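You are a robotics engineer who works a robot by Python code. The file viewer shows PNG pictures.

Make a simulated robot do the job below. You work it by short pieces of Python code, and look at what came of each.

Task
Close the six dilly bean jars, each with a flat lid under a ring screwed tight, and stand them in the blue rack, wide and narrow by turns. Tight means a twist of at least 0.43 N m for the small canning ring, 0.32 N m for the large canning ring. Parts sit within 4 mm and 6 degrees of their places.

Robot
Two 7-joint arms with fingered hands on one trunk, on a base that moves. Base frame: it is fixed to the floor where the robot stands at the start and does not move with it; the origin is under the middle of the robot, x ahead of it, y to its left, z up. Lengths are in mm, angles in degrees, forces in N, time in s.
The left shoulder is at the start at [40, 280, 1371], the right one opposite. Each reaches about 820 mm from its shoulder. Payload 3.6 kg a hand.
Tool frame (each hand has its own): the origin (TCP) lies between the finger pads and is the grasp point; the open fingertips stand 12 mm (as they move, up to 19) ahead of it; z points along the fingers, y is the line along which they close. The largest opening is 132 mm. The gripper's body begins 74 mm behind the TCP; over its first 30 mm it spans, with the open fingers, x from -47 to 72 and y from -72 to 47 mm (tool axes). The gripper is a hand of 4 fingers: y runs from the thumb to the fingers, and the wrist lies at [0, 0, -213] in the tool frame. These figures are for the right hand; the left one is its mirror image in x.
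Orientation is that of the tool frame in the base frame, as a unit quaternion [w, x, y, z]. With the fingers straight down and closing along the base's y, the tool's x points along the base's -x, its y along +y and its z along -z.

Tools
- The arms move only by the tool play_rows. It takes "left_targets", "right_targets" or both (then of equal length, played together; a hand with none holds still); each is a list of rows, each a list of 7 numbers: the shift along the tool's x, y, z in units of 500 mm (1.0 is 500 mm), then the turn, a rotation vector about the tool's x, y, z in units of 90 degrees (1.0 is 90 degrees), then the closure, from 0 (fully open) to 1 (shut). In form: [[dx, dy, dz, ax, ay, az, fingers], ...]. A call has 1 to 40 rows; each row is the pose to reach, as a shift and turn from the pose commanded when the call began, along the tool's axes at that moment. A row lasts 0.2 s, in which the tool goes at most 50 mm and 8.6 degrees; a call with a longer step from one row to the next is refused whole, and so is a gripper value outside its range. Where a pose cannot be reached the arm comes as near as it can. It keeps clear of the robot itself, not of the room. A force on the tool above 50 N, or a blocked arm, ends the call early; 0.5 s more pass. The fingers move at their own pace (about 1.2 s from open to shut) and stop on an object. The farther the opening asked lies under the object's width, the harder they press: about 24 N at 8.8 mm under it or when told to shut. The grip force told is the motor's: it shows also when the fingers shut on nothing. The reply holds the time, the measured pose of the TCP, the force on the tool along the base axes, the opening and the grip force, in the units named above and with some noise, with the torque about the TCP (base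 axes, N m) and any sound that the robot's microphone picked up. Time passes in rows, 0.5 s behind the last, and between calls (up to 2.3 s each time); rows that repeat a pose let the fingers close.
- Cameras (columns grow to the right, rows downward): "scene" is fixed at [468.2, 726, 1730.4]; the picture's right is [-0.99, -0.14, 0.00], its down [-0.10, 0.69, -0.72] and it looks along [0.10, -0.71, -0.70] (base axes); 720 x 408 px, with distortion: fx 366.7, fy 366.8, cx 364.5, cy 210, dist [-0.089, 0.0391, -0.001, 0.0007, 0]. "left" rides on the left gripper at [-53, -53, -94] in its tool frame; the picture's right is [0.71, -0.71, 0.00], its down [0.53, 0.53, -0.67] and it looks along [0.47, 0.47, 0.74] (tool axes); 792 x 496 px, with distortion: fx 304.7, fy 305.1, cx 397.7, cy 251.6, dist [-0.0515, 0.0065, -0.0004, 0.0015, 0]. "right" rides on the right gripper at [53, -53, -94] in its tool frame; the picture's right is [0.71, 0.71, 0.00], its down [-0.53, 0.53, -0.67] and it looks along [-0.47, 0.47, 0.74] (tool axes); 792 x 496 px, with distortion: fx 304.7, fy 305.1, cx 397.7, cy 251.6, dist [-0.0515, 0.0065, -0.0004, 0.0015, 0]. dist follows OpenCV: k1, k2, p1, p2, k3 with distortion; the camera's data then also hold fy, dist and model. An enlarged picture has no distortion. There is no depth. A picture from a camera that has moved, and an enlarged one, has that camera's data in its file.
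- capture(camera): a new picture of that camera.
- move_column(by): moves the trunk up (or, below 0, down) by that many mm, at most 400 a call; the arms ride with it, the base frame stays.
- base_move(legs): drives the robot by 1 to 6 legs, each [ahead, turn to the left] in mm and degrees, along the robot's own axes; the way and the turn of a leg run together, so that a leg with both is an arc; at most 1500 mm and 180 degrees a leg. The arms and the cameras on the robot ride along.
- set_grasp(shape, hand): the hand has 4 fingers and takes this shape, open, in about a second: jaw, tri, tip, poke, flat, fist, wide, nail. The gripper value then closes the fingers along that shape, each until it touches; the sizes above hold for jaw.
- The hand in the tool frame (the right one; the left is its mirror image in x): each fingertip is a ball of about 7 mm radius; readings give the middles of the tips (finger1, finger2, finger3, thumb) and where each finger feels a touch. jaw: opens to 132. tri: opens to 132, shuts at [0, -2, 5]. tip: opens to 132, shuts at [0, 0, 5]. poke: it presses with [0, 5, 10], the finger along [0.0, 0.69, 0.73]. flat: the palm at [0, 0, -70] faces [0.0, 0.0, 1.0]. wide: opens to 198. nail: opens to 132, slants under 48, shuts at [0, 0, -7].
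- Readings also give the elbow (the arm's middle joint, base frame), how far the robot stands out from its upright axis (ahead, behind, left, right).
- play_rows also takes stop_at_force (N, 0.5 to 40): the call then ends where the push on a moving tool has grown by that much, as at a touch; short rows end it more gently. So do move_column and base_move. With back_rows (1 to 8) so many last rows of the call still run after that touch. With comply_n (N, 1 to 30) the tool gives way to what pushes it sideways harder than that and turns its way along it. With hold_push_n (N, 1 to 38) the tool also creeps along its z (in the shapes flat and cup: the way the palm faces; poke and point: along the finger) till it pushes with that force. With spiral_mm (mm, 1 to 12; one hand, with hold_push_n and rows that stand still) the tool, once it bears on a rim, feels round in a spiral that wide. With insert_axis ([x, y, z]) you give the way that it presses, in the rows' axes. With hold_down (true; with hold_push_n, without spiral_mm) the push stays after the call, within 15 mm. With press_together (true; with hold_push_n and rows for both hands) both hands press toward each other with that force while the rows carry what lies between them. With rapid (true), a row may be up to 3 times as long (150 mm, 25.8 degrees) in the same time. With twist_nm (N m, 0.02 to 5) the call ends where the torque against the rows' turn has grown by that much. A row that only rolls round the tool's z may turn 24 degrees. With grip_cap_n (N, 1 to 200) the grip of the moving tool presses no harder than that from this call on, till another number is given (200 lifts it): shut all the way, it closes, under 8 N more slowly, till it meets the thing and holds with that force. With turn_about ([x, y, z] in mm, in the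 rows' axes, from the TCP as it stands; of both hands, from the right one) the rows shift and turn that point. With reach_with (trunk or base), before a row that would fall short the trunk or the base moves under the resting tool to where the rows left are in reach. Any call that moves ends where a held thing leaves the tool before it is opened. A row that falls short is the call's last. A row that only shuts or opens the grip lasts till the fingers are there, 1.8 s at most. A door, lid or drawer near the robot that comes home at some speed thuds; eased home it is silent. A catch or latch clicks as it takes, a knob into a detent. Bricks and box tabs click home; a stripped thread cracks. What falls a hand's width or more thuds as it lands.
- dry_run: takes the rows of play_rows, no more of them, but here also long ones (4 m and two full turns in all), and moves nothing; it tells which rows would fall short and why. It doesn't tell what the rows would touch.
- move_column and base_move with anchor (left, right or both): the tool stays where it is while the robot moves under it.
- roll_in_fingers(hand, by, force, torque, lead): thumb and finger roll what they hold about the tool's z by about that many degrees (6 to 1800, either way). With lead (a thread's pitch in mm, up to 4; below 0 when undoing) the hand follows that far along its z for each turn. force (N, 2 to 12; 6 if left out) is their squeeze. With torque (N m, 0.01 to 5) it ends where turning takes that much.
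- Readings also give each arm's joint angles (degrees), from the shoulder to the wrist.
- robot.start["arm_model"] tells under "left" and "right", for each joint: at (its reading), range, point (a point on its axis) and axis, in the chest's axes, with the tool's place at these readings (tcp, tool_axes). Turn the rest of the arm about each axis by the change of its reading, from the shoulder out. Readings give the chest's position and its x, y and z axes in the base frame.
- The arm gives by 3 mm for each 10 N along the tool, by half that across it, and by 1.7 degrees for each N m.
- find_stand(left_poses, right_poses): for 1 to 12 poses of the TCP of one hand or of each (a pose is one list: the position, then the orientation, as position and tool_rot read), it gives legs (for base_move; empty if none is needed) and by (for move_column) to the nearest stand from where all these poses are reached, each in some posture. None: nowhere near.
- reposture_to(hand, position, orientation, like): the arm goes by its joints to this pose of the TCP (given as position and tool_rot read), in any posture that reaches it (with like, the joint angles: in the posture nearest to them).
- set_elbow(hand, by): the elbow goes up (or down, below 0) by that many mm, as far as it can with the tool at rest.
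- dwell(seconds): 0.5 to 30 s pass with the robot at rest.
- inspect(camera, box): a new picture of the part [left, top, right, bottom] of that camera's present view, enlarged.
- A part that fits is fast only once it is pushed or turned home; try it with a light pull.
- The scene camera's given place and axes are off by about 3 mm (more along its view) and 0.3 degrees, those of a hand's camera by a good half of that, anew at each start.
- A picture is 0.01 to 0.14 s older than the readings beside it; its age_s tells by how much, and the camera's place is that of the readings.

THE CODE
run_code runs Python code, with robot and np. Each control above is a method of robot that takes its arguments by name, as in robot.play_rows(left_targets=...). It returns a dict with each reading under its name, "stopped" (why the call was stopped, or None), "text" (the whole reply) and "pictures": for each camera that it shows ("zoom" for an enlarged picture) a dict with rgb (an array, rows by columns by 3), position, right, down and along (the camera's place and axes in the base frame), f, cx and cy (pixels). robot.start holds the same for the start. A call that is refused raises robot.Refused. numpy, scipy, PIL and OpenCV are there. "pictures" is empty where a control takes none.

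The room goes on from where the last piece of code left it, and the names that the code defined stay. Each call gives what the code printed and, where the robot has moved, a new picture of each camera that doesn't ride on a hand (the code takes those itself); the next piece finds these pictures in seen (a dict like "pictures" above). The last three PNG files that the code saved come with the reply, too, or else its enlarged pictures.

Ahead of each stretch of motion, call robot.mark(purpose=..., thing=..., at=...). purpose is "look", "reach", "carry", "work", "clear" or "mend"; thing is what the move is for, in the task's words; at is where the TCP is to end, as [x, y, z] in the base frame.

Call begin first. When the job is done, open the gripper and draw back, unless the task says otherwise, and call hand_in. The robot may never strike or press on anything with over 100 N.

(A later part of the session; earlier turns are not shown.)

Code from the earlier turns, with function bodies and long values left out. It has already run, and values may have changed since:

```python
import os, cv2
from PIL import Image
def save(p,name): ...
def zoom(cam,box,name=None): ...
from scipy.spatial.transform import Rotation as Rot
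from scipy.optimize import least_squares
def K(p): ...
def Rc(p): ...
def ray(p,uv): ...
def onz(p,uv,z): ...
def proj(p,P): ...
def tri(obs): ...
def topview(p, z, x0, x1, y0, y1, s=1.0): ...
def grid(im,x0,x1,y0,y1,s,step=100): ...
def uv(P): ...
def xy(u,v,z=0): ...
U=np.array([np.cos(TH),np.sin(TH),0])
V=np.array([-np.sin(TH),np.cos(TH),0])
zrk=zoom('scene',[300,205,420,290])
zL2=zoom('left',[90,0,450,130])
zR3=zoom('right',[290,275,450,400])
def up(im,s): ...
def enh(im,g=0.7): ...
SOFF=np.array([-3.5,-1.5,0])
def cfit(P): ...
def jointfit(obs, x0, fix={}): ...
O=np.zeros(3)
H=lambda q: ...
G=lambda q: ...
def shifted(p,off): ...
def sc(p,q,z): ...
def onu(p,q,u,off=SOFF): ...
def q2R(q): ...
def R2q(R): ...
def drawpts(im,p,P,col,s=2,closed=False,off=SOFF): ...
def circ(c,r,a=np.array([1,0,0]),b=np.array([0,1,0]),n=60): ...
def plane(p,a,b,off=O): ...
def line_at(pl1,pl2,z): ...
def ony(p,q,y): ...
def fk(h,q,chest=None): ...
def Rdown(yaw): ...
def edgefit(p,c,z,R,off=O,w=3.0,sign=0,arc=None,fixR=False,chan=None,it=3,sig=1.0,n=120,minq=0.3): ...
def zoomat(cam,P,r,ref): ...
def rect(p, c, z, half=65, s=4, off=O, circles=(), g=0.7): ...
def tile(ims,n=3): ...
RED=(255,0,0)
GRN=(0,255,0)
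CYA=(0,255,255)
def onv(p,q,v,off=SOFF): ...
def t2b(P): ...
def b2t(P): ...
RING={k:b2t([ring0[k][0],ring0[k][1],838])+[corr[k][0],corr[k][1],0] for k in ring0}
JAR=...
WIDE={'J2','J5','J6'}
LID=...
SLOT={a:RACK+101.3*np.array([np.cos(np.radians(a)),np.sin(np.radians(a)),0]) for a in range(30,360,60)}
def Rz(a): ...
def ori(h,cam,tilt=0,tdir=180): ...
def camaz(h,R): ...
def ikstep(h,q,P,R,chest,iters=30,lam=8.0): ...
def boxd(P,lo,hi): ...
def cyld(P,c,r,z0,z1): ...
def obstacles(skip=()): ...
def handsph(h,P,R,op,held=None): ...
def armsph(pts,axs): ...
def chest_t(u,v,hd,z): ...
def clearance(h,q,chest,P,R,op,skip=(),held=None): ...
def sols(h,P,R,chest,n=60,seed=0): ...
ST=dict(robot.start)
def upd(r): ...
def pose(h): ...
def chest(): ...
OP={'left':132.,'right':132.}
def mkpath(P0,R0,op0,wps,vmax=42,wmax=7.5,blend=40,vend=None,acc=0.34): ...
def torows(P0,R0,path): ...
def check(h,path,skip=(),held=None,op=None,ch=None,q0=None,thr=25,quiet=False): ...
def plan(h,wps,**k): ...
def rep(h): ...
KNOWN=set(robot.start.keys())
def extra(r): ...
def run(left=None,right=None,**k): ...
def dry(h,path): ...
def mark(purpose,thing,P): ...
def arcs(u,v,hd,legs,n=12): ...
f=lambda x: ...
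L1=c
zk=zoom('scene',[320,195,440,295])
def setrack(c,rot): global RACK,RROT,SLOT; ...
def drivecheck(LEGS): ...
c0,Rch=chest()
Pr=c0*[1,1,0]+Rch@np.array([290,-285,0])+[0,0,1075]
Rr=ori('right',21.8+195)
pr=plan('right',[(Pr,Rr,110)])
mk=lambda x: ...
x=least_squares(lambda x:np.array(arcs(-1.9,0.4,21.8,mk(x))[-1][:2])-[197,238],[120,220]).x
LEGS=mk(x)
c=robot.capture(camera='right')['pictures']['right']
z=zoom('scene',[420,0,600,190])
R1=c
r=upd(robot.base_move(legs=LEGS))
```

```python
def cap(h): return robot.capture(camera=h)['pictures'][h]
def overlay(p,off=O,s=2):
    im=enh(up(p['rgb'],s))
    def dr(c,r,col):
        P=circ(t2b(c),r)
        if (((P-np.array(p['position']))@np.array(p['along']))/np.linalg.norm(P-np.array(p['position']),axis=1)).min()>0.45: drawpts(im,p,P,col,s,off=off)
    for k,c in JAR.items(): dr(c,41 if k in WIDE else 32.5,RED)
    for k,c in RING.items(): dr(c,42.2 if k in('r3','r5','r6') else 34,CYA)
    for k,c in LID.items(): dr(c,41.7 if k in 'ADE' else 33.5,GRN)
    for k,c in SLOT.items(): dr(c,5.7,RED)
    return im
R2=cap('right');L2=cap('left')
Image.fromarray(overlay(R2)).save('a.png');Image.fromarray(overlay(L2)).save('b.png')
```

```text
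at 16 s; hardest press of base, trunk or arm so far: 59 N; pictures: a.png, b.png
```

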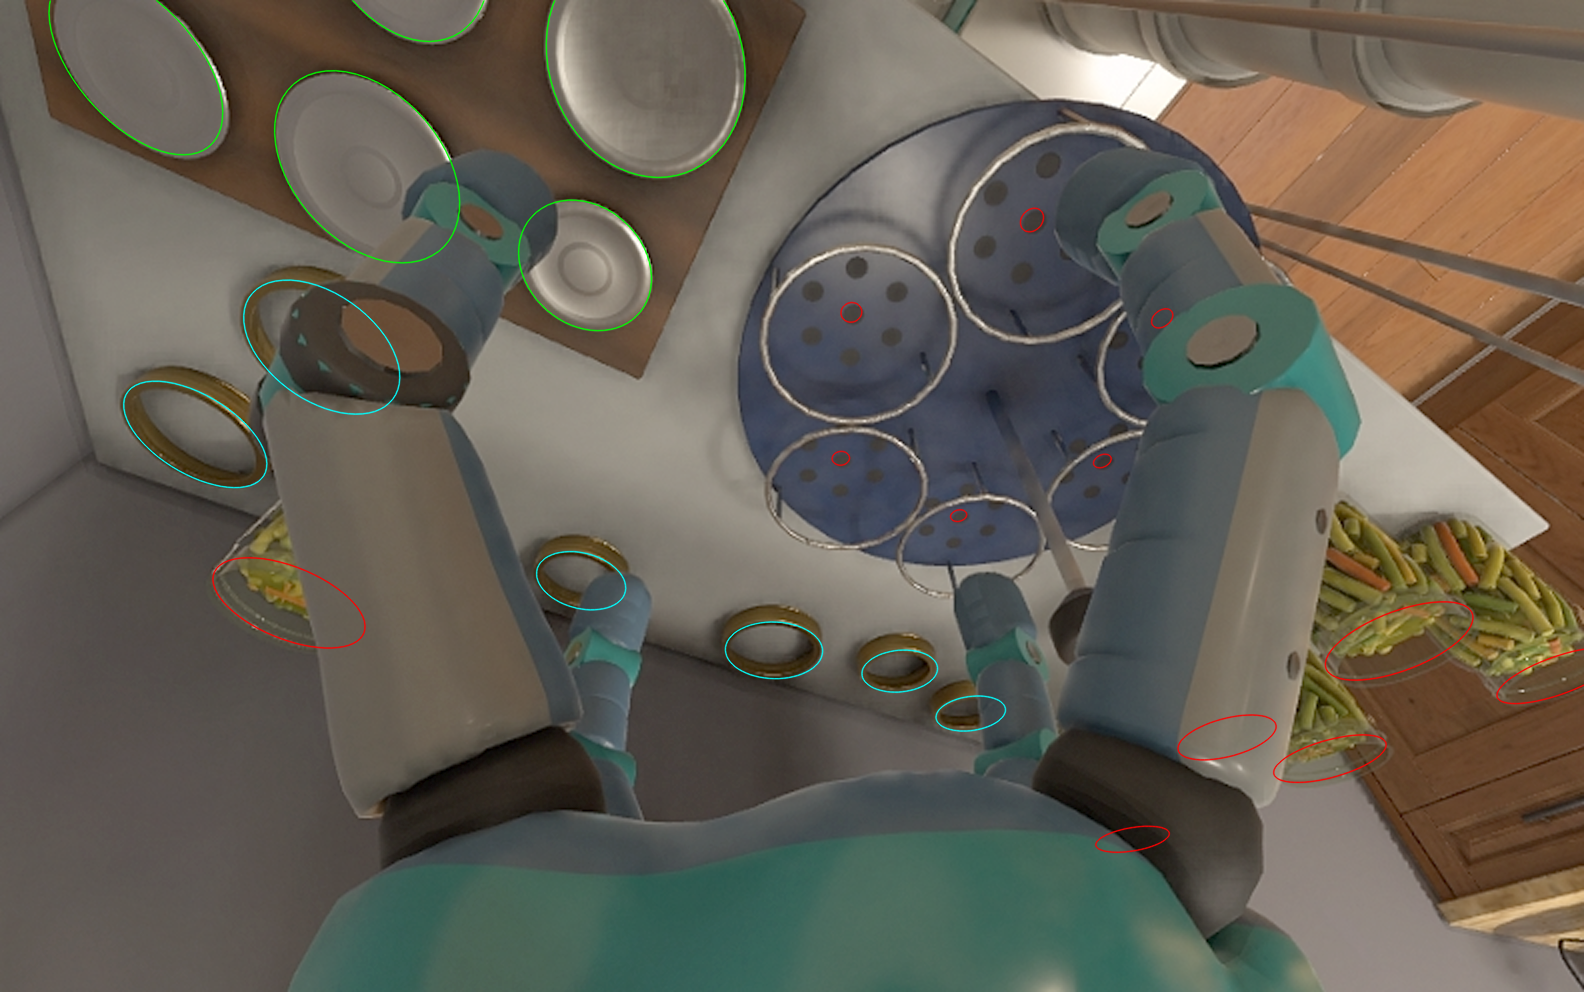

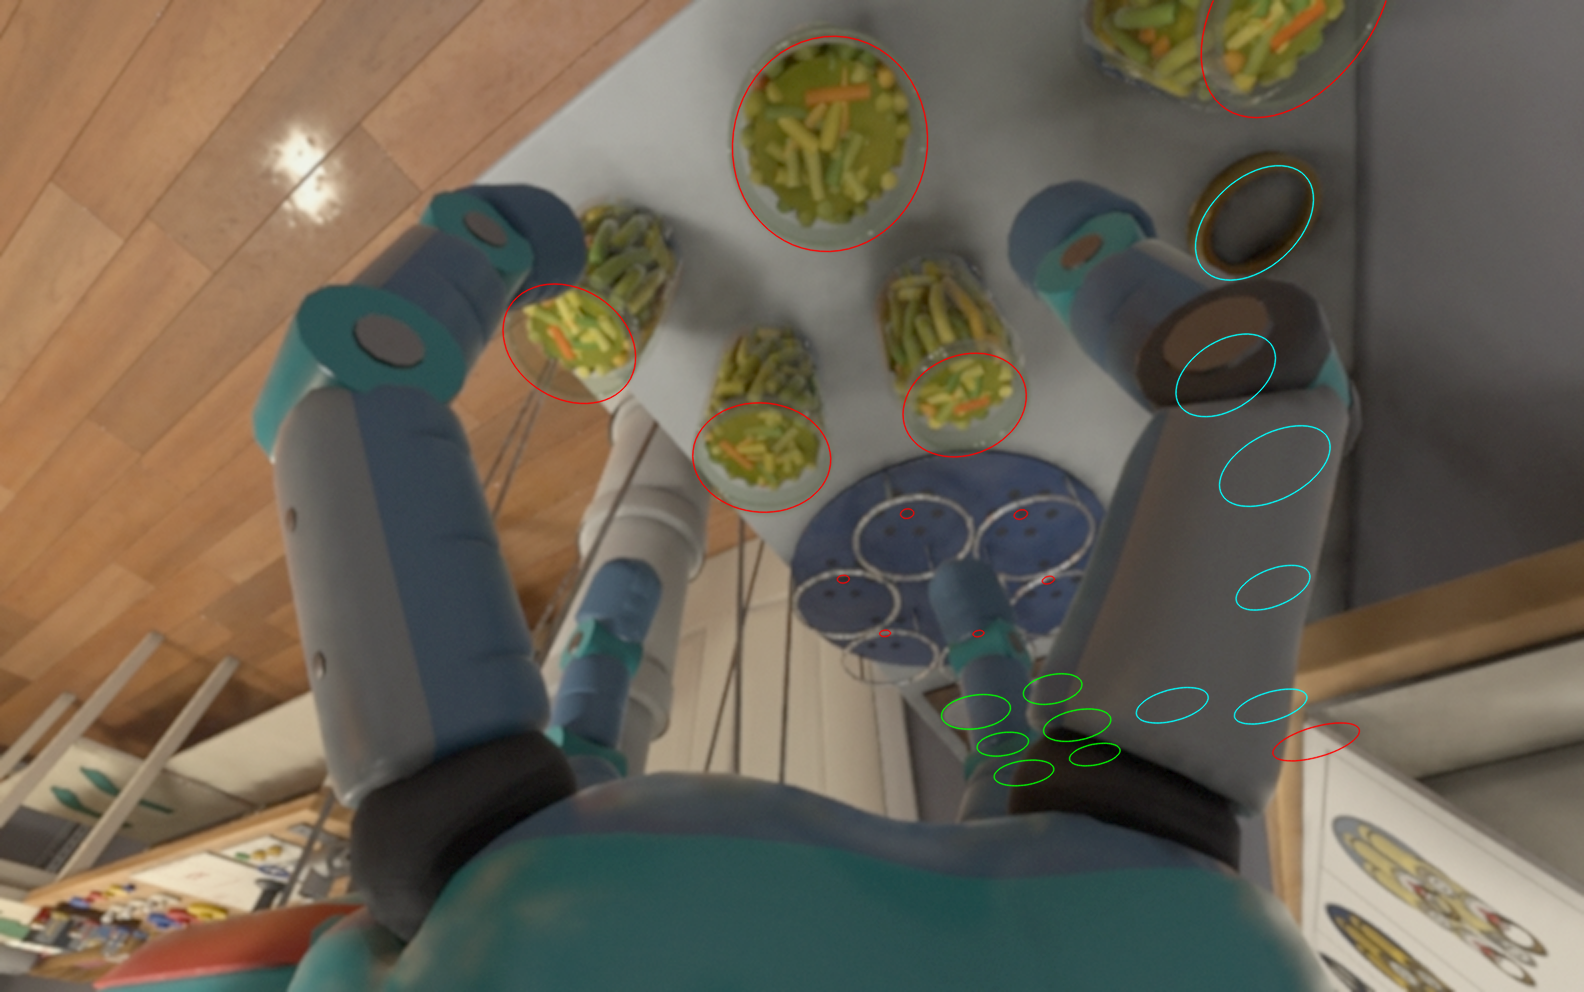

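```python
def dotmodel(x):  # x: u,v,z,rot,slot radius,dot radius
    out=[]
    for a in range(30,360,60):
        c=np.array(x[:3])+x[4]*np.array([np.cos(np.radians(a+x[3])),np.sin(np.radians(a+x[3])),0]); out.append(c)
        for b in range(30,360,60): out.append(c+x[5]*np.array([np.cos(np.radians(b+x[3])),np.sin(np.radians(b+x[3])),0]))
    return t2b(np.array(out))
RX=np.array([507.4,150.7,826.5,-1.4,101.1,25.9])
def finddots(p,off=O,rx=None):
    D=dotmodel(RX if rx is None else rx); out=[]; Hh,Ww=p['rgb'].shape[:2]; s=4;half=13
    a=np.arange(half,-half,-1/s); A,B=np.meshgrid(a,a,indexing='ij')
    for i,c in enumerate(D):
        d=c-np.array(p['position'])
        if d@np.array(p['along'])<0.4*np.linalg.norm(d): continue
        q=proj(p,circ(c,half,n=9)-off)
        if q[:,0].min()<1 or q[:,1].min()<1 or q[:,0].max()>Ww-2 or q[:,1].max()>Hh-2: continue
        im=rect(p,c,c[2],half,s,off,g=1).astype(float); f=cv2.GaussianBlur((im[...,2]-im[...,0])/(im.sum(2)+20),(0,0),1.5)
        lo,hi=np.percentile(f,6),np.percentile(f,65)
        if hi-lo<0.06: continue
        n,lab,stt,cen=cv2.connectedComponentsWithStats((f<(lo+hi)/2).astype(np.uint8))
        for j in range(1,n):
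            ar=stt[j,4]/s/s; w_,h_=stt[j,2]/s,stt[j,3]/s
            if 80<ar<135 and 10<w_<13.5 and 10<h_<13.5 and ar/(w_*h_)>0.72 and np.hypot(cen[j][0]/s-half,cen[j][1]/s-half)<6.5:
                P=c+(half-cen[j][1]/s)*U+(half-cen[j][0]/s)*V; out.append((i,proj(p,P-off)[0]))
    return out
CAL={k:np.zeros(6) for k in('scene','left','right')}
def fixpic(p,x,y=None):
    """apply a mount error x (camera axes: shift mm, turn deg) and a reading error y (base axes)"""
    R=Rc(p); d=dict(p); pos=np.array(p['position'],float)+R@x[:3]; R=R@Rot.from_rotvec(np.radians(x[3:])).as_matrix()
    if y is not None: pos=pos+y[:3]; R=Rot.from_rotvec(np.radians(y[3:])).as_matrix()@R
    d['position']=pos;d['right'],d['down'],d['along']=R.T; return d
DOBS=[]   # (camera, pose id, picture, dots, rack state)
def adddots(cam,pid,p,state=1,off=O,rx=None):
    d=finddots(p,off,rx); q={k:v for k,v in p.items() if k!='rgb'}
    if len(d)>=2: DOBS.append((cam,pid,q,d,state))
    return len(d)
RXS={0:np.array([560.6,193.7,826.5,0,101.1,25.9]),1:RX.copy()}
XOBS=[]
def bundle(verbose=True):
    global RX
    pids=sorted({o[1] for o in DOBS if o[0]!='scene'}); sts=sorted(RXS); cams=('scene','left','right')
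    def unpack(x):
        cal={k:x[6*i:6*i+6] for i,k in enumerate(cams)}; g=x[18:21]; rs={s_:np.array([x[21+3*i],x[22+3*i],g[0],x[23+3*i],g[1],g[2]]) for i,s_ in enumerate(sts)}
        o=21+3*len(sts); return cal,rs,{p:x[o+6*i:o+6*i+6] for i,p in enumerate(pids)}
    def res(x):
        cal,rs,ys=unpack(x); out=[cal['scene']/[3,3,4,.3,.3,.3],cal['left']/[1.5,1.5,2,.17,.17,.17],cal['right']/[1.5,1.5,2,.17,.17,.17]]
        out+=[y/[.5,.5,.6,.1,.1,.1] for y in ys.values()]; Ds={k:dotmodel(v) for k,v in rs.items()}
        for cam,pid,p,d,s_ in DOBS:
            pp=fixpic(p,cal[cam],ys.get(pid)); idx=[i for i,_ in d]; P=np.atleast_2d(onz(pp,[q for _,q in d],rs[s_][2]))
            out.append(((P-Ds[s_][idx])[:,:2]/0.35).ravel())
        for f in XOBS: out.append(f(cal))
        return np.concatenate(out)
    x0=np.r_[np.concatenate([CAL[k] for k in cams]),RX[2],RX[4],RX[5],np.concatenate([RXS[s_][[0,1,3]] for s_ in sts]),np.zeros(6*len(pids))]
    s=least_squares(res,x0,loss='soft_l1',f_scale=1.5); cal,rs,ys=unpack(s.x); CAL.update(cal); RXS.update(rs); RX=rs[sts[-1]].copy()
    if verbose:
        with np.printoptions(precision=2): print(CAL,rs,'rms',np.sqrt(np.mean(s.fun**2)).round(2)); print({k:v for k,v in list(ys.items())[-4:]})
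print(adddots('scene','s',zrk,0,SOFF,RXS[0]),adddots('left','L0',zL2,0,O,RXS[0]),adddots('right','R0',zR3,0,O,RXS[0]))
zR2b=zoom('right',[365,45,640,300]); zL2b=zoom('left',[390,220,560,345])
print(adddots('scene','s',zk,1,SOFF),adddots('left','L1',L1),adddots('right','R1',R1),adddots('right','R2',zR2b),adddots('left','L2',zL2b))
bundle()
def cz(h,c,r,ref=None):
    ref=ref or cap(h); return fixpic(zoomat(h,t2b(c),r,ref),CAL[h])
pJ=cz('left',JAR['J2'],58,L2)
Image.fromarray(rect(pJ,t2b(JAR['J2']),932,55,8,O,[(t2b(JAR['J2']),41,RED)])).save('a.png')
```

```text
26 7 15
24 5 8 21 14
{'scene': array([ 3.8 , -0.9 , -2.24,  0.03,  0.  ,  0.02]), 'left': array([-0.22,  0.36,  1.32, -0.08, -0.08,  0.01]), 'right': array([-1.25, -0.47, -0.48, -0.05,  0.03,  0.08])} {0: array([560.26, 193.74, 827.8 ,  -0.06, 101.2 ,  26.05]), 1: array([507.44, 151.07, 827.8 ,  -1.31, 101.2 ,  26.05])} rms 0.31
{'L2': array([ 0.07,  0.12, -0.15,  0.03,  0.01, -0.02]), 'R0': array([ 0.11,  0.16,  0.  ,  0.03,  0.04, -0.07]), 'R1': array([-0.04, -0.06,  0.03,  0.04, -0.03,  0.04]), 'R2': array([-0.17, -0.14, -0.05, -0.04,  0.02,  0.01])}
at 16 s; hardest press of base, trunk or arm so far: 59 N; pictures: a.png
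```

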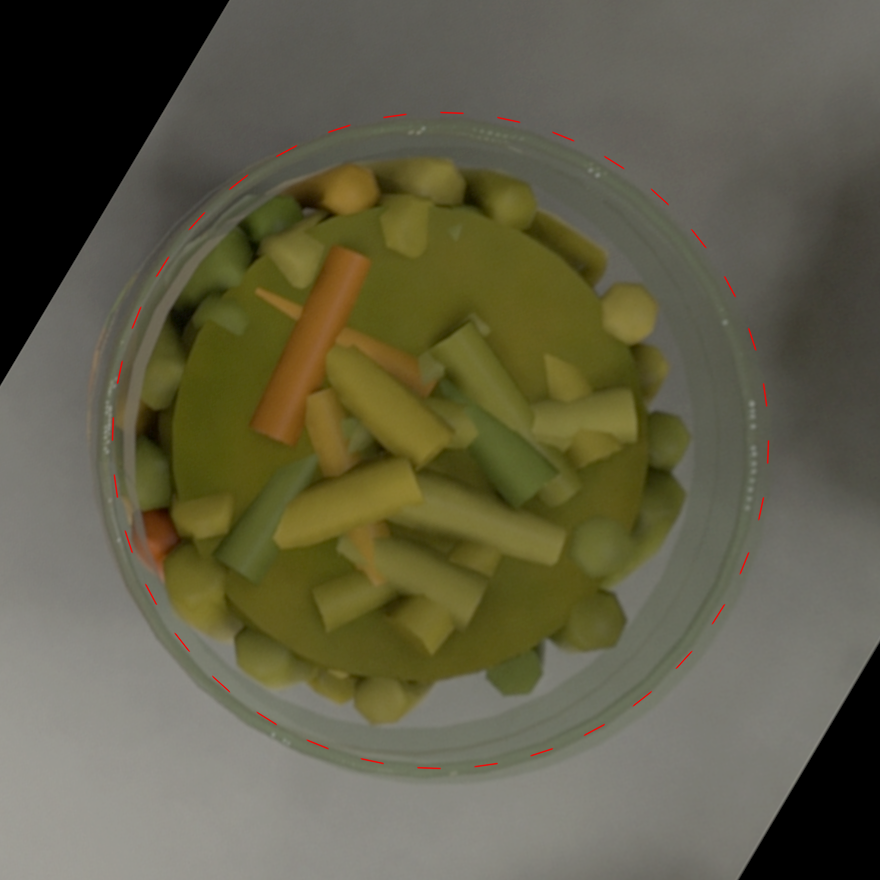

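```python
setrack(RX[:2],RX[3]); 
JAR['J2']=np.array([592.4,557.6,935.]); 
for k in ('J5','J6'): JAR[k][2]=935
def armsph(pts,axs):
    S=[];W=pts[5];E=pts[3];Sh=pts[1]
    for k in (-15,15): S.append((W+k*axs[5],34,'wrist'))
    for t in np.linspace(0.15,1,7): S.append((W+(pts[4]-W)*t,36,'forearm'))
    S.append(((pts[4]+E)/2,45,'forearm')); S.append((E,62,'elbow'))
    for t in np.linspace(0.2,0.8,4): S.append((E+(Sh-E)*t,50,'upper'))
    return np.array([x[0] for x in S]),np.array([x[1] for x in S]),[x[2] for x in S]
def check(h,path,skip=(),held=None,op=None,ch=None,q0=None,thr=25,quiet=False,lim=None):
    q=np.array(ST[h+'_joint angles'] if q0 is None else q0,float); ch=ch or chest(); worst={};emax=0; bad=[]
    for i,(P,R,o) in enumerate(path):
        q,e=ikstep(h,q,P,R,ch); emax=max(emax,e)
        c,pts=clearance(h,q,ch,P,R,op or max(o,0),skip,held)
        for k,(d,nm) in c.items():
            if k not in worst or d<worst[k][0]: worst[k]=(round(d),nm,i)
            need=(lim or {}).get(k,25 if nm in('elbow','upper') else 8)
            if d<need: bad.append((k,nm,round(d),i))
    if emax>1.5: bad.append(('ik',round(emax,1)))
    if not quiet: print(' plan',h,len(path),'rows; q',q.round(0),'elbow',pts[3].round(0),{k:v for k,v in worst.items() if v[0]<thr},'BAD' if bad else 'ok',bad[:3])
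    check.bad=bad; return q
def safe(h,path,**k):
    q=check(h,path,**k)
    if check.bad: raise RuntimeError('clearance')
    t=robot.dry_run(**{h+'_targets':torows(*pose(h),path)})['text']
    if 'every row is in reach' not in t: print(t); raise RuntimeError('reach')
    return path
def hold(h,o,n=1): P,R=pose(h); return [(P,R,o)]*n
def grip(h,o=0,n=1,**k):
    r=upd(robot.play_rows(**{h+'_targets':[[0,0,0,0,0,0,float(1-o/132)]]*n},**k)); OP[h]=o; rep(h); extra(r); tips(h); return r
def tips(h):
    T=np.array(ST[h+'_fingertips']); c,R_,e=cfit(T); P,R=pose(h); C=P+R@np.array([c[0],c[1],0])
    print('  tips',T.tolist(),'centre',c,'R-7 %.1f'%(R_-7),'world',C); return C
def at(c,z,du=0,dv=0): return np.array([c[0]+du,c[1]+dv,z],float)
R=ori('left',59); J=JAR['J2']
p=safe('left',plan('left',[(at(J,985),R,110),(at(J,923),R,110)],vmax=36),skip=('J2',))
mark('reach','dilly bean jar',p[-1][0]); run(left=p)
c=cap('left'); Image.fromarray(overlay(fixpic(c,CAL['left']))).save('a.png')
```

```text
plan left 8 rows; q [  40.   55.  -65.  102. -119.   74.   69.] elbow [ 415.  767. 1227.] {} ok []
left t=17.6 P [592.1 558.  923.2] cam 59.2 z-lean [-0.1 -0.1] F [0.1 0.4 0.2] M [-0.01 -0.02  0.02] w 109.0 g 0.1 q [  39.   56.  -64.  103. -119.   75.   69.] E [ 412.  766. 1223.] | stop: None
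  extra: {"left joints allow a turn about the tool's z of": [250.0, -140.0], 'hardest press of base, trunk or arm so far': '59 N', 'stops so far': 1}
at 18 s; hardest press of base, trunk or arm so far: 59 N; pictures: scene, a.png
```

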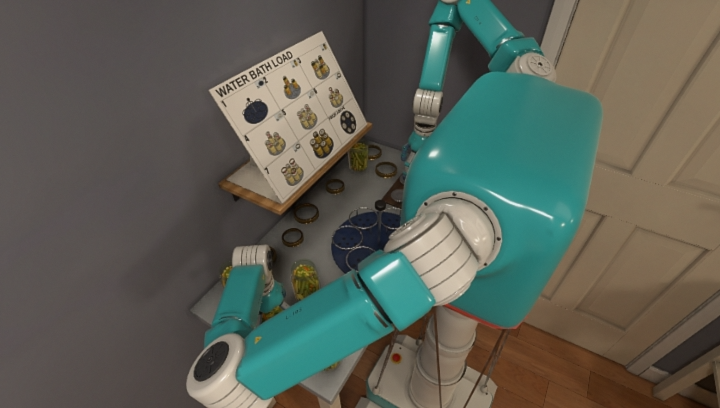

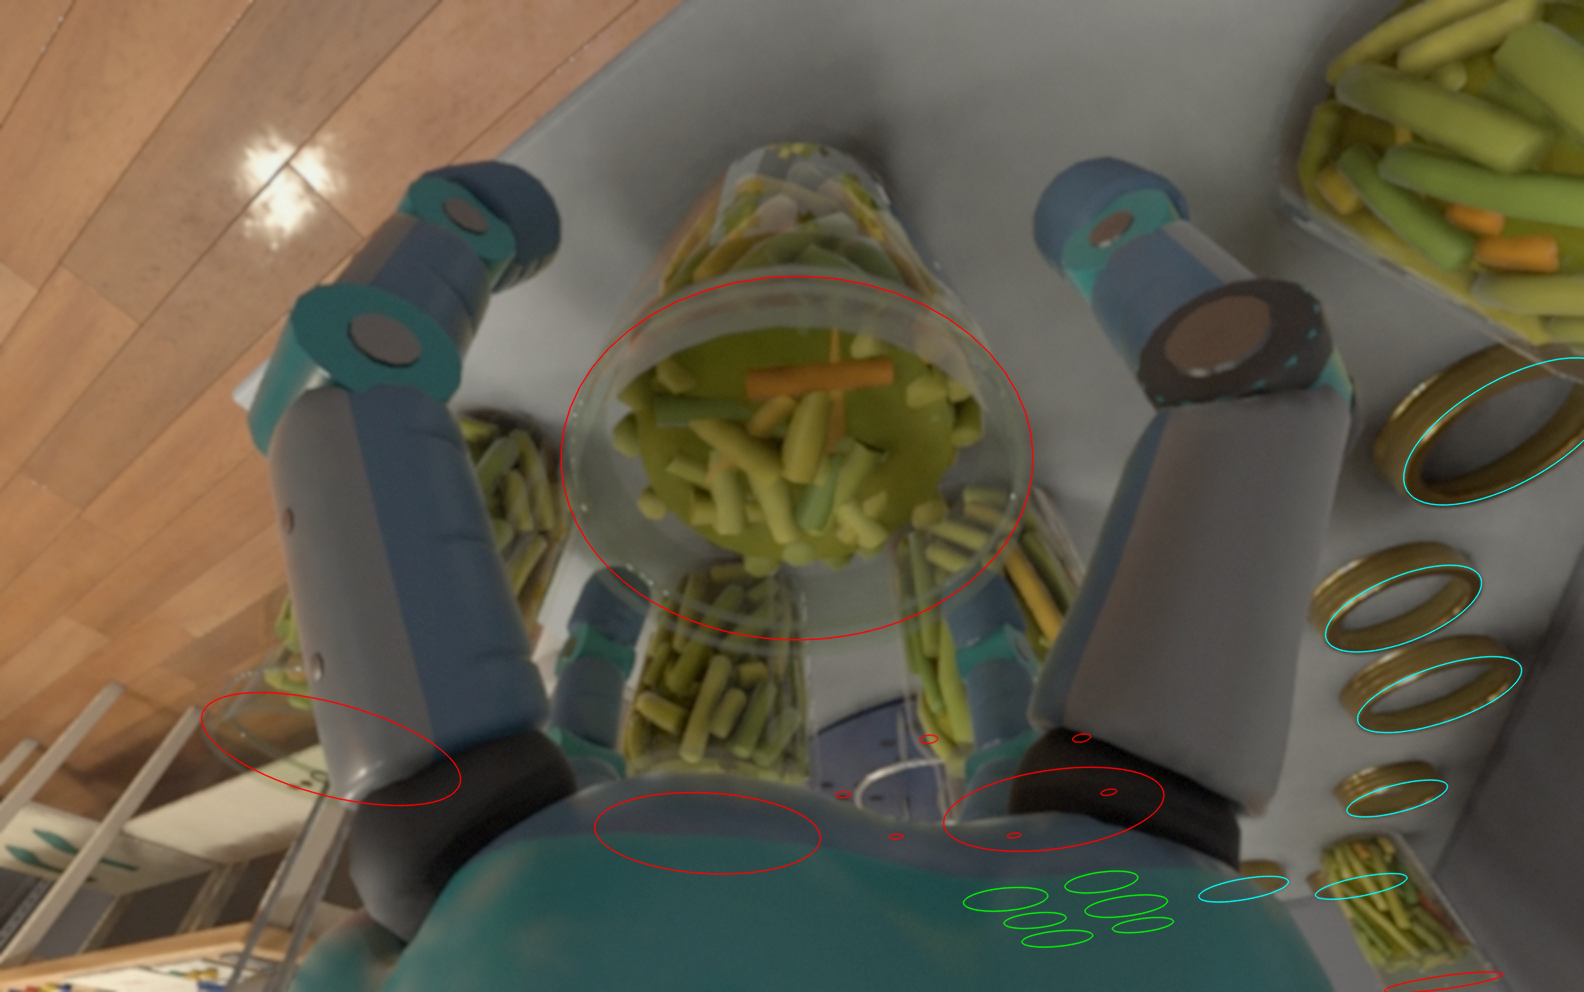

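```python
pz=cz('left',at(JAR['J2'],935),52,c)
ims=[rect(pz,t2b(JAR['J2']),z,50,7,O,[(t2b(JAR['J2']),40,RED)],g=0.8) for z in (937,940)]
Image.fromarray(tile(ims,2)).save('a.png')
KNOWN|={'hardest press of base, trunk or arm so far','stops so far',"left joints allow a turn about the tool's z of","right joints allow a turn about the tool's z of"}
mark('reach','dilly bean jar',pose('left')[0]); r=grip('left'); print(r['text'])
```

```text
left t=20.0 P [592.4 555.8 922.6] cam 58.5 z-lean [-0.1 -0.1] F [0.9 0.2 0.6] M [-0.03 -0.01 -0.02] w 73.5 g 24.2 q [  39.   56.  -64.  103. -119.   75.   68.] E [ 416.  766. 1226.] | stop: None
  extra: {'left_mean force': [-0.03, 0.1, -0.09], 'left_touch': [[-39.3, -0.6, 5.2], [0.1, 41.7, 4.5], [41.0, 0.4, 5.4], [0.4, -39.6, 5.1]], 'right_mean force': [0.14, -0.05, 0.09]}
  tips [[-43.6, 1.3, 5.2], [0.1, 45.1, 5.1], [44.9, 0.2, 4.6], [0.5, -43.4, 5.4]] centre [0.7 0.9] R-7 37.3 world [591.7 555.  922.6]
clock: 20.0
left_position: [755.9, 297.4, 922.6]
left_tool_rot: [-0.001, -0.655, 0.756, 0.0]
left_ft_force: [0.9, -0.1, 0.6]
left_mean force: [-0.03, 0.1, -0.09]
left_moment: [-0.03, 0.0, -0.02]
left_gripper_width: 73.5
left_grasp_force: 24.2
left_shape: jaw
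left_fingertips: [[-43.6, 1.3, 5.2], [0.1, 45.1, 5.1], [44.9, 0.2, 4.6], [0.5, -43.4, 5.4]]
left_touch: [[-39.3, -0.6, 5.2], [0.1, 41.7, 4.5], [41.0, 0.4, 5.4], [0.4, -39.6, 5.1]]
left_joint angles: [39.3, 55.5, -64.0, 102.6, -118.7, 74.9, 68.5]
left_elbow: [669.6, 557.5, 1225.7]
right_position: [421.4, -179.4, 1050.5]
right_tool_rot: [-0.002, 0.321, 0.947, -0.001]
right_ft_force: [0.1, 0.1, 0.3]
right_mean force: [0.14, -0.05, 0.09]
right_moment: [0.01, -0.01, -0.02]
right_gripper_width: 113.3
right_grasp_force: 0.0
right_shape: jaw
right_fingertips: [[64.8, 0.4, 5.2], [0.0, 64.2, 4.8], [-63.6, -0.4, 5.5], [-0.1, -63.8, 4.9]]
right_joint angles: [110.4, 59.6, -141.9, 141.8, 64.0, -38.6, 27.2]
right_elbow: [367.4, -340.1, 1500.4]
left joints allow a turn about the tool's z of: [250.0, -140.0]
trunk travel left (down, up): [-632.0, 44.0]
robot x, y, heading: [278.7, 170.8, -22.7]
stands out: [460.0, 260.0, 573.0, 516.0]
chest position: [285.2, 174.6, 1354.5]
chest axes: [[0.9237, -0.3831, -0.0015], [0.3831, 0.9237, -0.0001], [0.0014, -0.0005, 1.0]]
hardest press of base, trunk or arm so far: 59 N
stops so far: 1
at 20 s; hardest press of base, trunk or arm so far: 59 N; pictures: scene, a.png
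```

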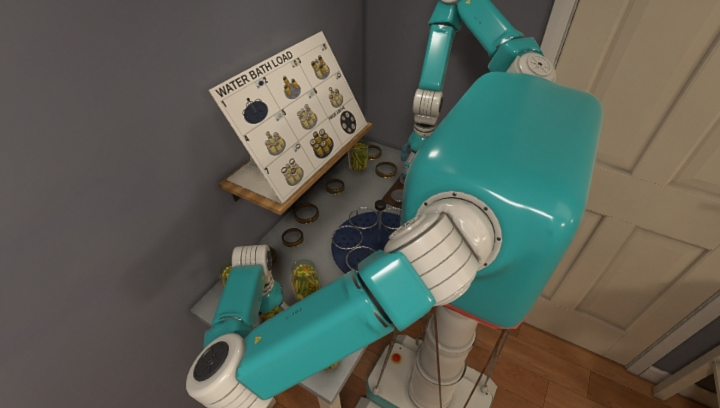

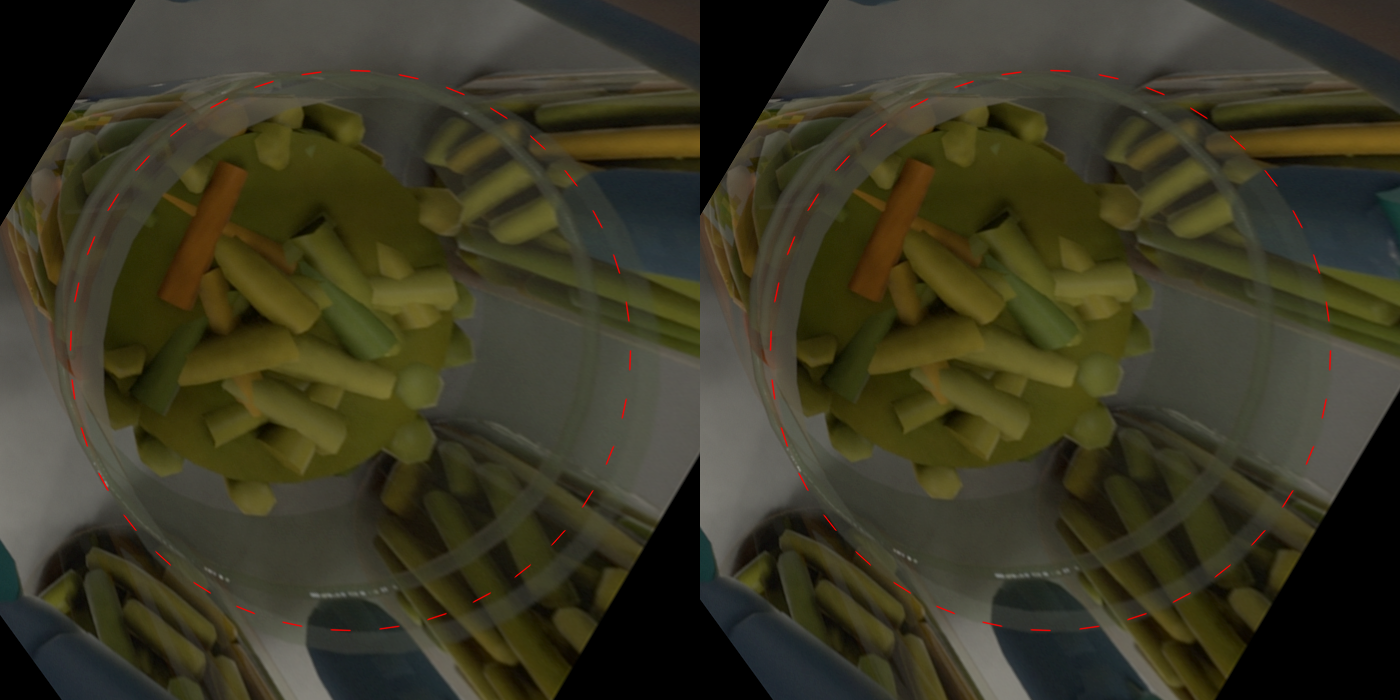

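```python
for k in WIDE: JAR[k][2]=940
for k in ('J1','J3','J4'): JAR[k][2]=951
def inhand(h):
    T=np.array(ST[h+'_fingertips']); c,_,_=cfit(T); return np.array([c[0],c[1],0])
IH=inhand('left'); R=ori('left',59); J=JAR['J2']; S=SLOT[90]-R@IH
HJ=(42,-17,101)
p=safe('left',plan('left',[(at(J,1075,-8,-5),R,0,45),(at(S,1075,5,15),R,0,45),(at(S,985),R,0)],vmax=36),skip=('J2','table'),held=HJ,op=76)
mark('carry','dilly bean jar',at(S,929)); run(left=p); tips('left')
cl=cap('left'); cr=cap('right')
Image.fromarray(overlay(fixpic(cl,CAL['left']))).save('a.png');Image.fromarray(overlay(fixpic(cr,CAL['right']))).save('b.png')
```

```text
plan left 17 rows; q [  58.   13.  -75.   99. -121.   92.  108.] elbow [ 508.  542. 1202.] {'rack': (12, 'held', 16), 'J3': (20, 'held', 6)} ok []
left t=23.9 P [514.  253.6 981.8] cam 59.2 z-lean [-0.2  0.2] F [ 0.6  0.6 -7.1] M [ 0.01  0.01 -0.02] w 72.9 g 24.1 q [  62.   14.  -78.   99. -118.   89.  110.] E [ 517.  541. 1216.] | stop: None
  extra: {'left_touch': [[-39.4, 0.4, 5.0], [-0.3, 42.5, 4.9], [41.6, 0.6, 5.1], [-0.2, -39.3, 4.3]]}
  tips [[-43.6, 1.3, 5.2], [0.1, 45.1, 5.1], [44.9, 0.2, 4.6], [0.1, -42.2, 5.2]] centre [0.7 1.4] R-7 37.0 world [512.8 252.6 981.8]
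at 24 s; hardest press of base, trunk or arm so far: 59 N; pictures: scene, a.png, b.png
```

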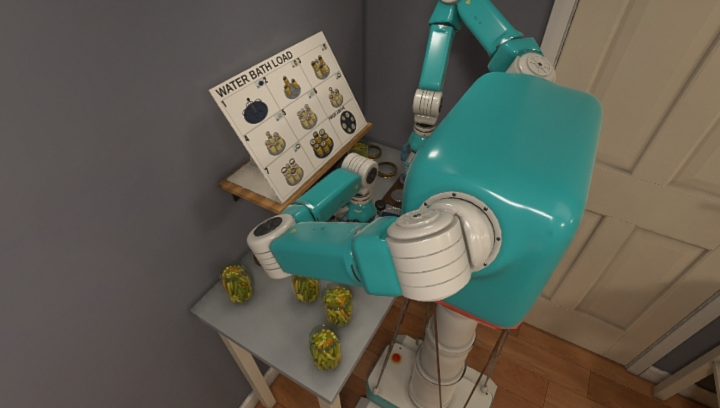

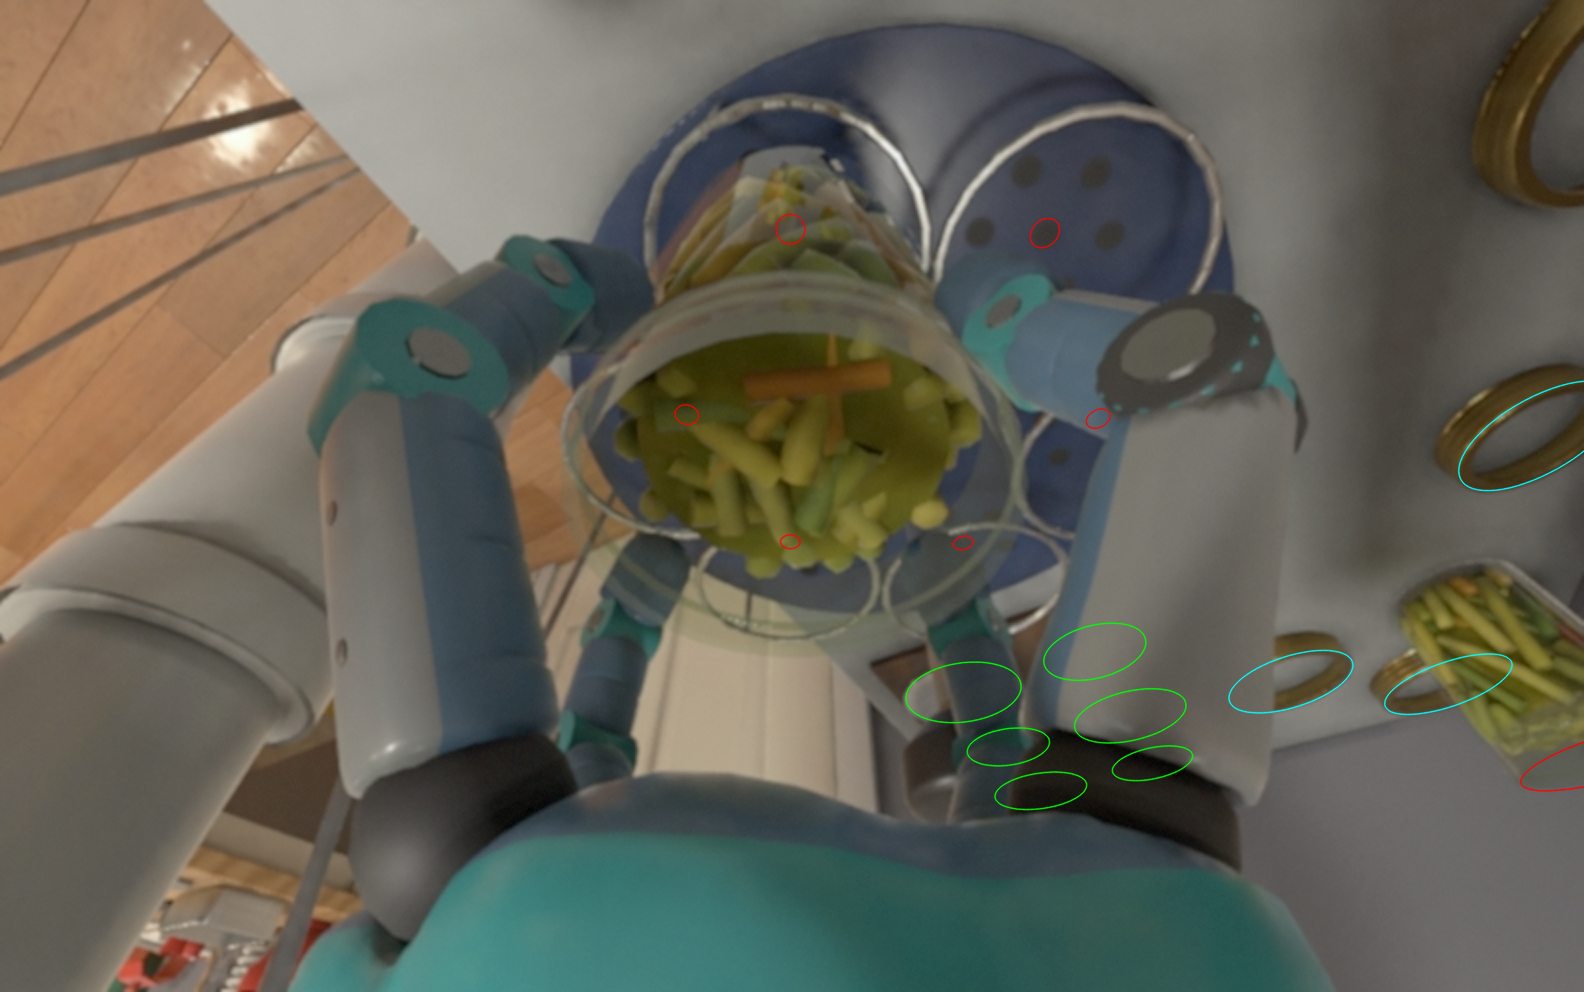

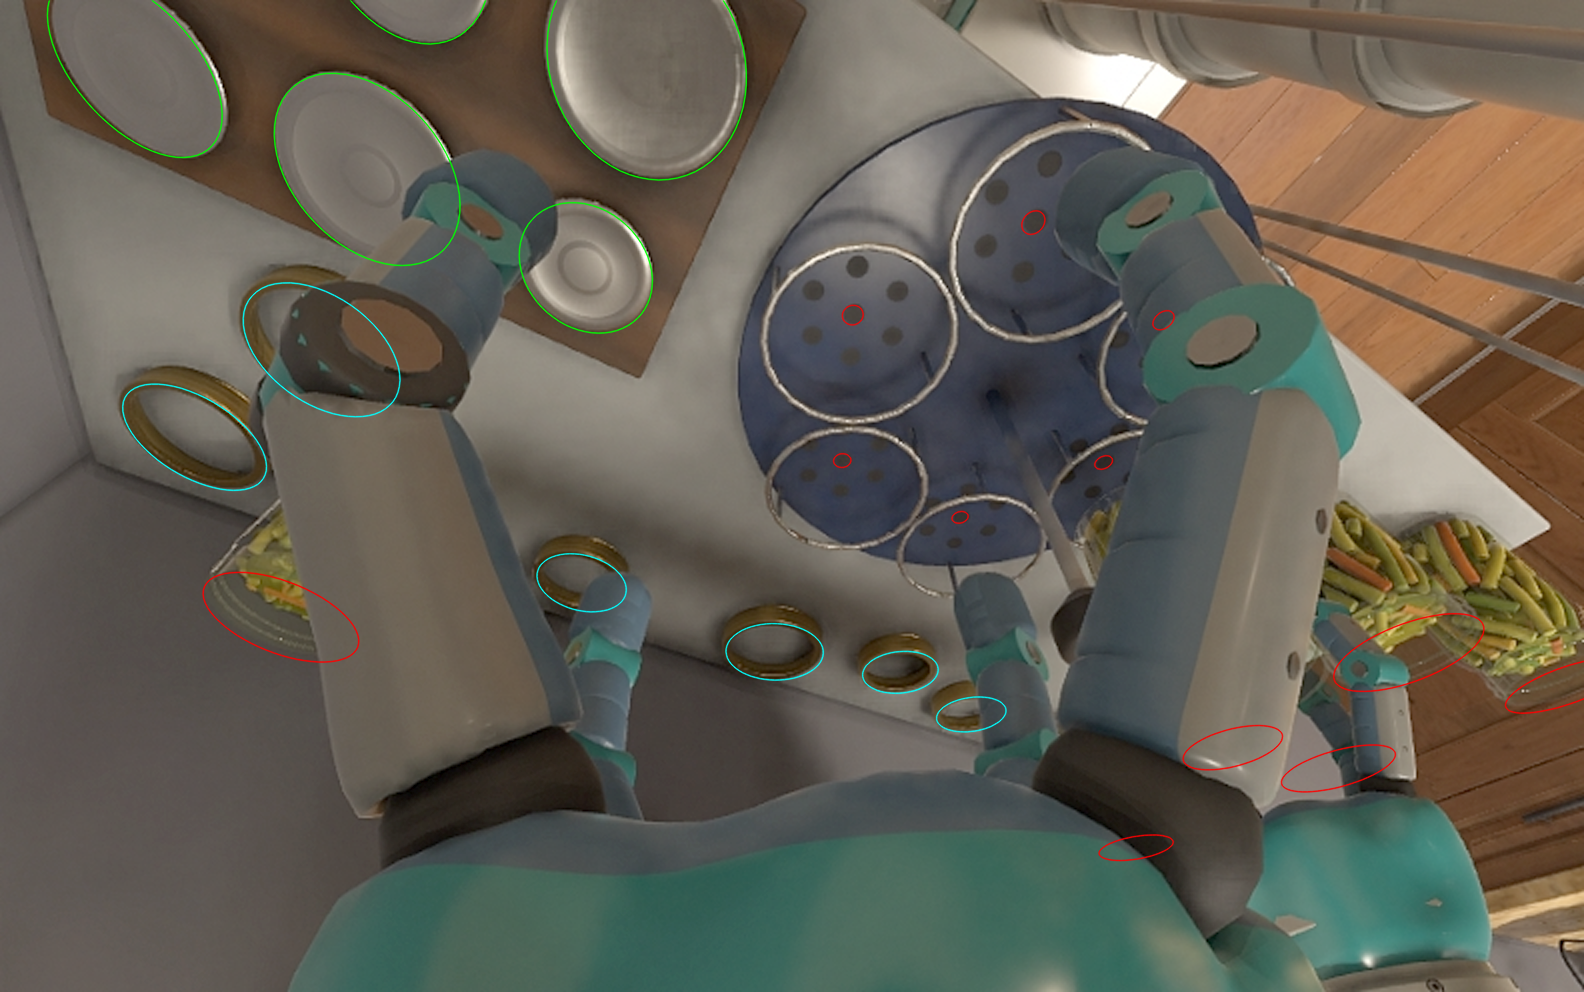

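```python
def drytips(h,row):
    r=robot.dry_run(**{h+'_targets':[list(row)+[1-OP[h]/132]]})
    for k,v in r.items():
        if 'fingertips at the last pose' in k: return np.array(v,float)
    print(r['text'])
for row in ([0,0,0,0,0,0],[0,0,0,0,0,2],[3,0,0,0,0,0],[-3,0,0,0,0,0],[0,3,0,0,0,0],[0,-3,0,0,0,0]):
    t=drytips('left',row); print(row,None if t is None else (b2t(t.mean(0)),t.tolist()))
print(robot.dry_run(left_targets=[[3,0,0,0,0,0,1]])['text'])
```

```text
[0, 0, 0, 0, 0, 0] (array([512.7, 253.3, 978.5]), [[576.0, 89.0, 979.0], [526.0, 52.0, 978.0], [565.0, 1.0, 978.0], [613.0, 41.0, 979.0]])
[0, 0, 0, 0, 0, 2] (array([514.1, 254.4, 978.5]), [[565.0, 3.0, 978.0], [616.0, 40.0, 979.0], [577.0, 91.0, 979.0], [529.0, 51.0, 978.0]])
[3, 0, 0, 0, 0, 0] (array([  886.3, -1199.5,   974. ]), [[386.0, -1399.0, 974.0], [336.0, -1436.0, 974.0], [375.0, -1487.0, 974.0], [423.0, -1447.0, 974.0]])
[-3, 0, 0, 0, 0, 0] (array([ 139. , 1706.1,  983. ]), [[766.0, 1577.0, 983.0], [716.0, 1540.0, 983.0], [755.0, 1489.0, 983.0], [803.0, 1529.0, 983.0]])
[0, 3, 0, 0, 0, 0] (array([-940.1, -120.4,  976.2]), [[-912.0, 279.0, 977.0], [-962.0, 242.0, 976.0], [-923.0, 191.0, 976.0], [-875.0, 231.0, 976.0]])
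[0, -3, 0, 0, 0, 0] (array([1965.3,  626.8,  981. ]), [[2064.0, -101.0, 981.0], [2014.0, -138.0, 981.0], [2053.0, -189.0, 981.0], [2100.0, -149.0, 981.0]])
left hand would fall short: row 1 (row 1: the arm would meet the robot's body; short by 1378.0 mm and 0.0 degrees; no clear posture reaches the last pose from here; with reach_with the robot looks for a place from which the rows are in reach)
left fingertips at the last pose, as now bent (base frame): [[386.0, -1399.0, 974.0], [336.0, -1436.0, 974.0], [375.0, -1487.0, 974.0], [423.0, -1447.0, 974.0]]
at 24 s; hardest press of base, trunk or arm so far: 59 N; pictures: scene
```

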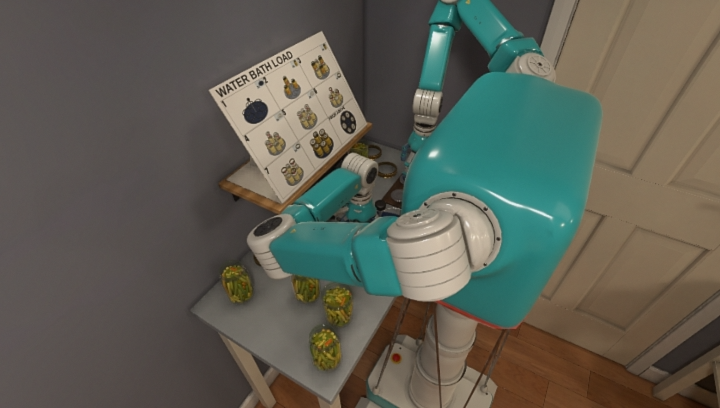

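```python
def cmdpose(h):
    rots=([0,0,0],[2,0,0],[0,2,0],[0,0,2]); sh=([3.0007,0,0],[-3.0007,0,0],[0,3.0011,0],[0,-3.0011,0])
    A=[b2t(drytips(h,list(s_)+[0,0,0]).mean(0)) for s_ in sh]
    x=(A[0]-A[1]);y=(A[2]-A[3]);x/=np.linalg.norm(x);y/=np.linalg.norm(y)
    u_,s_,vt=np.linalg.svd(np.array([x,y,np.cross(x,y)]).T); R=u_@vt
    B=[b2t(drytips(h,[0,0,0]+list(r_)).mean(0)) for r_ in rots[1:]]
    return (np.mean(A,0)+sum(B))/4,R
CMD={}
def cp(h):
    if h not in CMD: CMD[h]=cmdpose(h)
    return CMD[h]
def upd(r):
    for k,v in r.items():
        if k not in('pictures',): ST[k]=v
    CMD.clear(); return r
def plan(h,wps,**k):
    P0,R0=cp(h); return mkpath(P0,R0,OP[h],wps,**k)
def run(left=None,right=None,**k):
    paths={h:p for h,p in (('left',left),('right',right)) if p}; n=max(len(p) for p in paths.values())
    assert n<=40,n
    a={h+'_targets':torows(*cp(h),list(p)+[p[-1]]*(n-len(p))) for h,p in paths.items()}
    r=upd(robot.play_rows(**a,**k))
    for h,p in paths.items(): OP[h]=p[-1][2]; rep(h); print('   cmd',cp(h)[0],'cam %.1f'%camaz(h,cp(h)[1]))
    extra(r); return r
def safe(h,path,**k):
    q=check(h,path,**k)
    if check.bad: raise RuntimeError('clearance')
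    t=robot.dry_run(**{h+'_targets':torows(*cp(h),path)})['text']
    if 'every row is in reach' not in t: print(t); raise RuntimeError('reach')
    return path
def hold(h,o,n=1): P,R=cp(h); return [(P,R,o)]*n
print(cp('left')[0],cp('right')[0],pose('right')[0])
zl_=zoom('left',[440,40,640,160]); print(adddots('left','L3',zl_)); bundle(); setrack(RX[:2],RX[3])
IH=inhand('left'); R=ori('left',59); S=SLOT[90]-R@IH; print(S)
p=safe('left',plan('left',[(at(S,972),R,0,5),(at(S,929.5),R,0)],vmax=14,acc=0.25),skip=('J2','table','rack'),held=HJ,op=76)
mark('carry','dilly bean jar',at(S,929)); r=run(left=p); tips('left')
```

```text
Traceback (most recent call last):
  File "code33", line 33, in <module>
    print(cp('left')[0],cp('right')[0],pose('right')[0])
          ~~^^^^^^^^
  File "code33", line 11, in cp
    if h not in CMD: CMD[h]=cmdpose(h)
                            ~~~~~~~^^^
  File "code33", line 4, in cmdpose
    A=[b2t(drytips(h,list(s_)+[0,0,0]).mean(0)) for s_ in sh]
           ~~~~~~~^^^^^^^^^^^^^^^^^^^^
  File "code32", line 3, in drytips
    r=robot.dry_run(**{h+'_targets':[list(row)+[1-OP[h]/132]]})
Refused: 3.0007 is not a number from -3 to 3
at 24 s; hardest press of base, trunk or arm so far: 59 N; pictures: none, as the robot has not moved
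```

```python
def cmdpose(h):
    rots=([0,0,0],[2,0,0],[0,2,0],[0,0,2]); sh=([2.9,0,0],[-2.9,0,0],[0,2.9,0],[0,-2.9,0])
    A=[b2t(drytips(h,list(s_)+[0,0,0]).mean(0)) for s_ in sh]
    x=(A[0]-A[1]);y=(A[2]-A[3]);x/=np.linalg.norm(x);y/=np.linalg.norm(y)
    u_,s_,vt=np.linalg.svd(np.array([x,y,np.cross(x,y)]).T); R=u_@vt
    B=[b2t(drytips(h,[0,0,0]+list(r_)).mean(0)) for r_ in rots[1:]]
    return (np.mean(A,0)+sum(B))/4,R
print(cp('left')[0],cp('right')[0],pose('right')[0])
zl_=zoom('left',[440,40,640,160]); print(adddots('left','L3',zl_)); bundle(); setrack(RX[:2],RX[3])
IH=inhand('left'); R=ori('left',59); S=SLOT[90]-R@IH; print(S)
p=safe('left',plan('left',[(at(S,972),R,0,5),(at(S,929.5),R,0)],vmax=14,acc=0.25),skip=('J2','table','rack'),held=HJ,op=76)
mark('carry','dilly bean jar',at(S,929)); r=run(left=p); tips('left')
```

```text
[513.5 253.8 983.5] [ 457.7  -11.3 1053.3] [ 458.4  -11.3 1051.2]
5
{'scene': array([ 3.79, -0.94, -2.25,  0.03,  0.01,  0.02]), 'left': array([-0.18,  0.32,  1.33, -0.08, -0.08,  0.  ]), 'right': array([-1.23, -0.47, -0.54, -0.05,  0.03,  0.09])} {0: array([560.24, 193.7 , 827.85,  -0.06, 101.19,  26.05]), 1: array([507.41, 151.04, 827.85,  -1.31, 101.19,  26.05])} rms 0.3
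{'L3': array([ 0.04,  0.02, -0.05,  0.01, -0.  ,  0.01]), 'R0': array([ 0.11,  0.17,  0.  ,  0.03,  0.04, -0.07]), 'R1': array([-0.05, -0.06,  0.03,  0.04, -0.03,  0.04]), 'R2': array([-0.17, -0.15, -0.05, -0.04,  0.02,  0.01])}
[511.  253.1 826.5]
 plan left 7 rows; q [  57.   12.  -82.   93. -123.   83.  107.] elbow [ 502.  538. 1192.] {} ok []
left t=25.8 P [512.4 252.7 930.5] cam 59.2 z-lean [-0.1  0.1] F [-0.3 -0.1 -4.9] M [-0.   -0.02  0.  ] w 72.9 g 24.0 q [  58.   12.  -82.   93. -123.   84.  107.] E [ 500.  539. 1192.] | stop: None
   cmd [511.  253.2 929.9] cam 59.0
  extra: {'left_touch': [[-38.6, 0.0, 5.0], [0.1, 41.6, 4.4], [42.1, 0.1, 4.5], [-0.6, -39.4, 4.7]]}
  tips [[-43.6, 1.3, 5.2], [0.1, 45.1, 5.1], [44.9, 0.2, 4.6], [0.1, -42.2, 5.2]] centre [0.7 1.4] R-7 37.0 world [511.2 251.7 930.5]
at 26 s; hardest press of base, trunk or arm so far: 59 N; pictures: scene, 108_zoom.png
```

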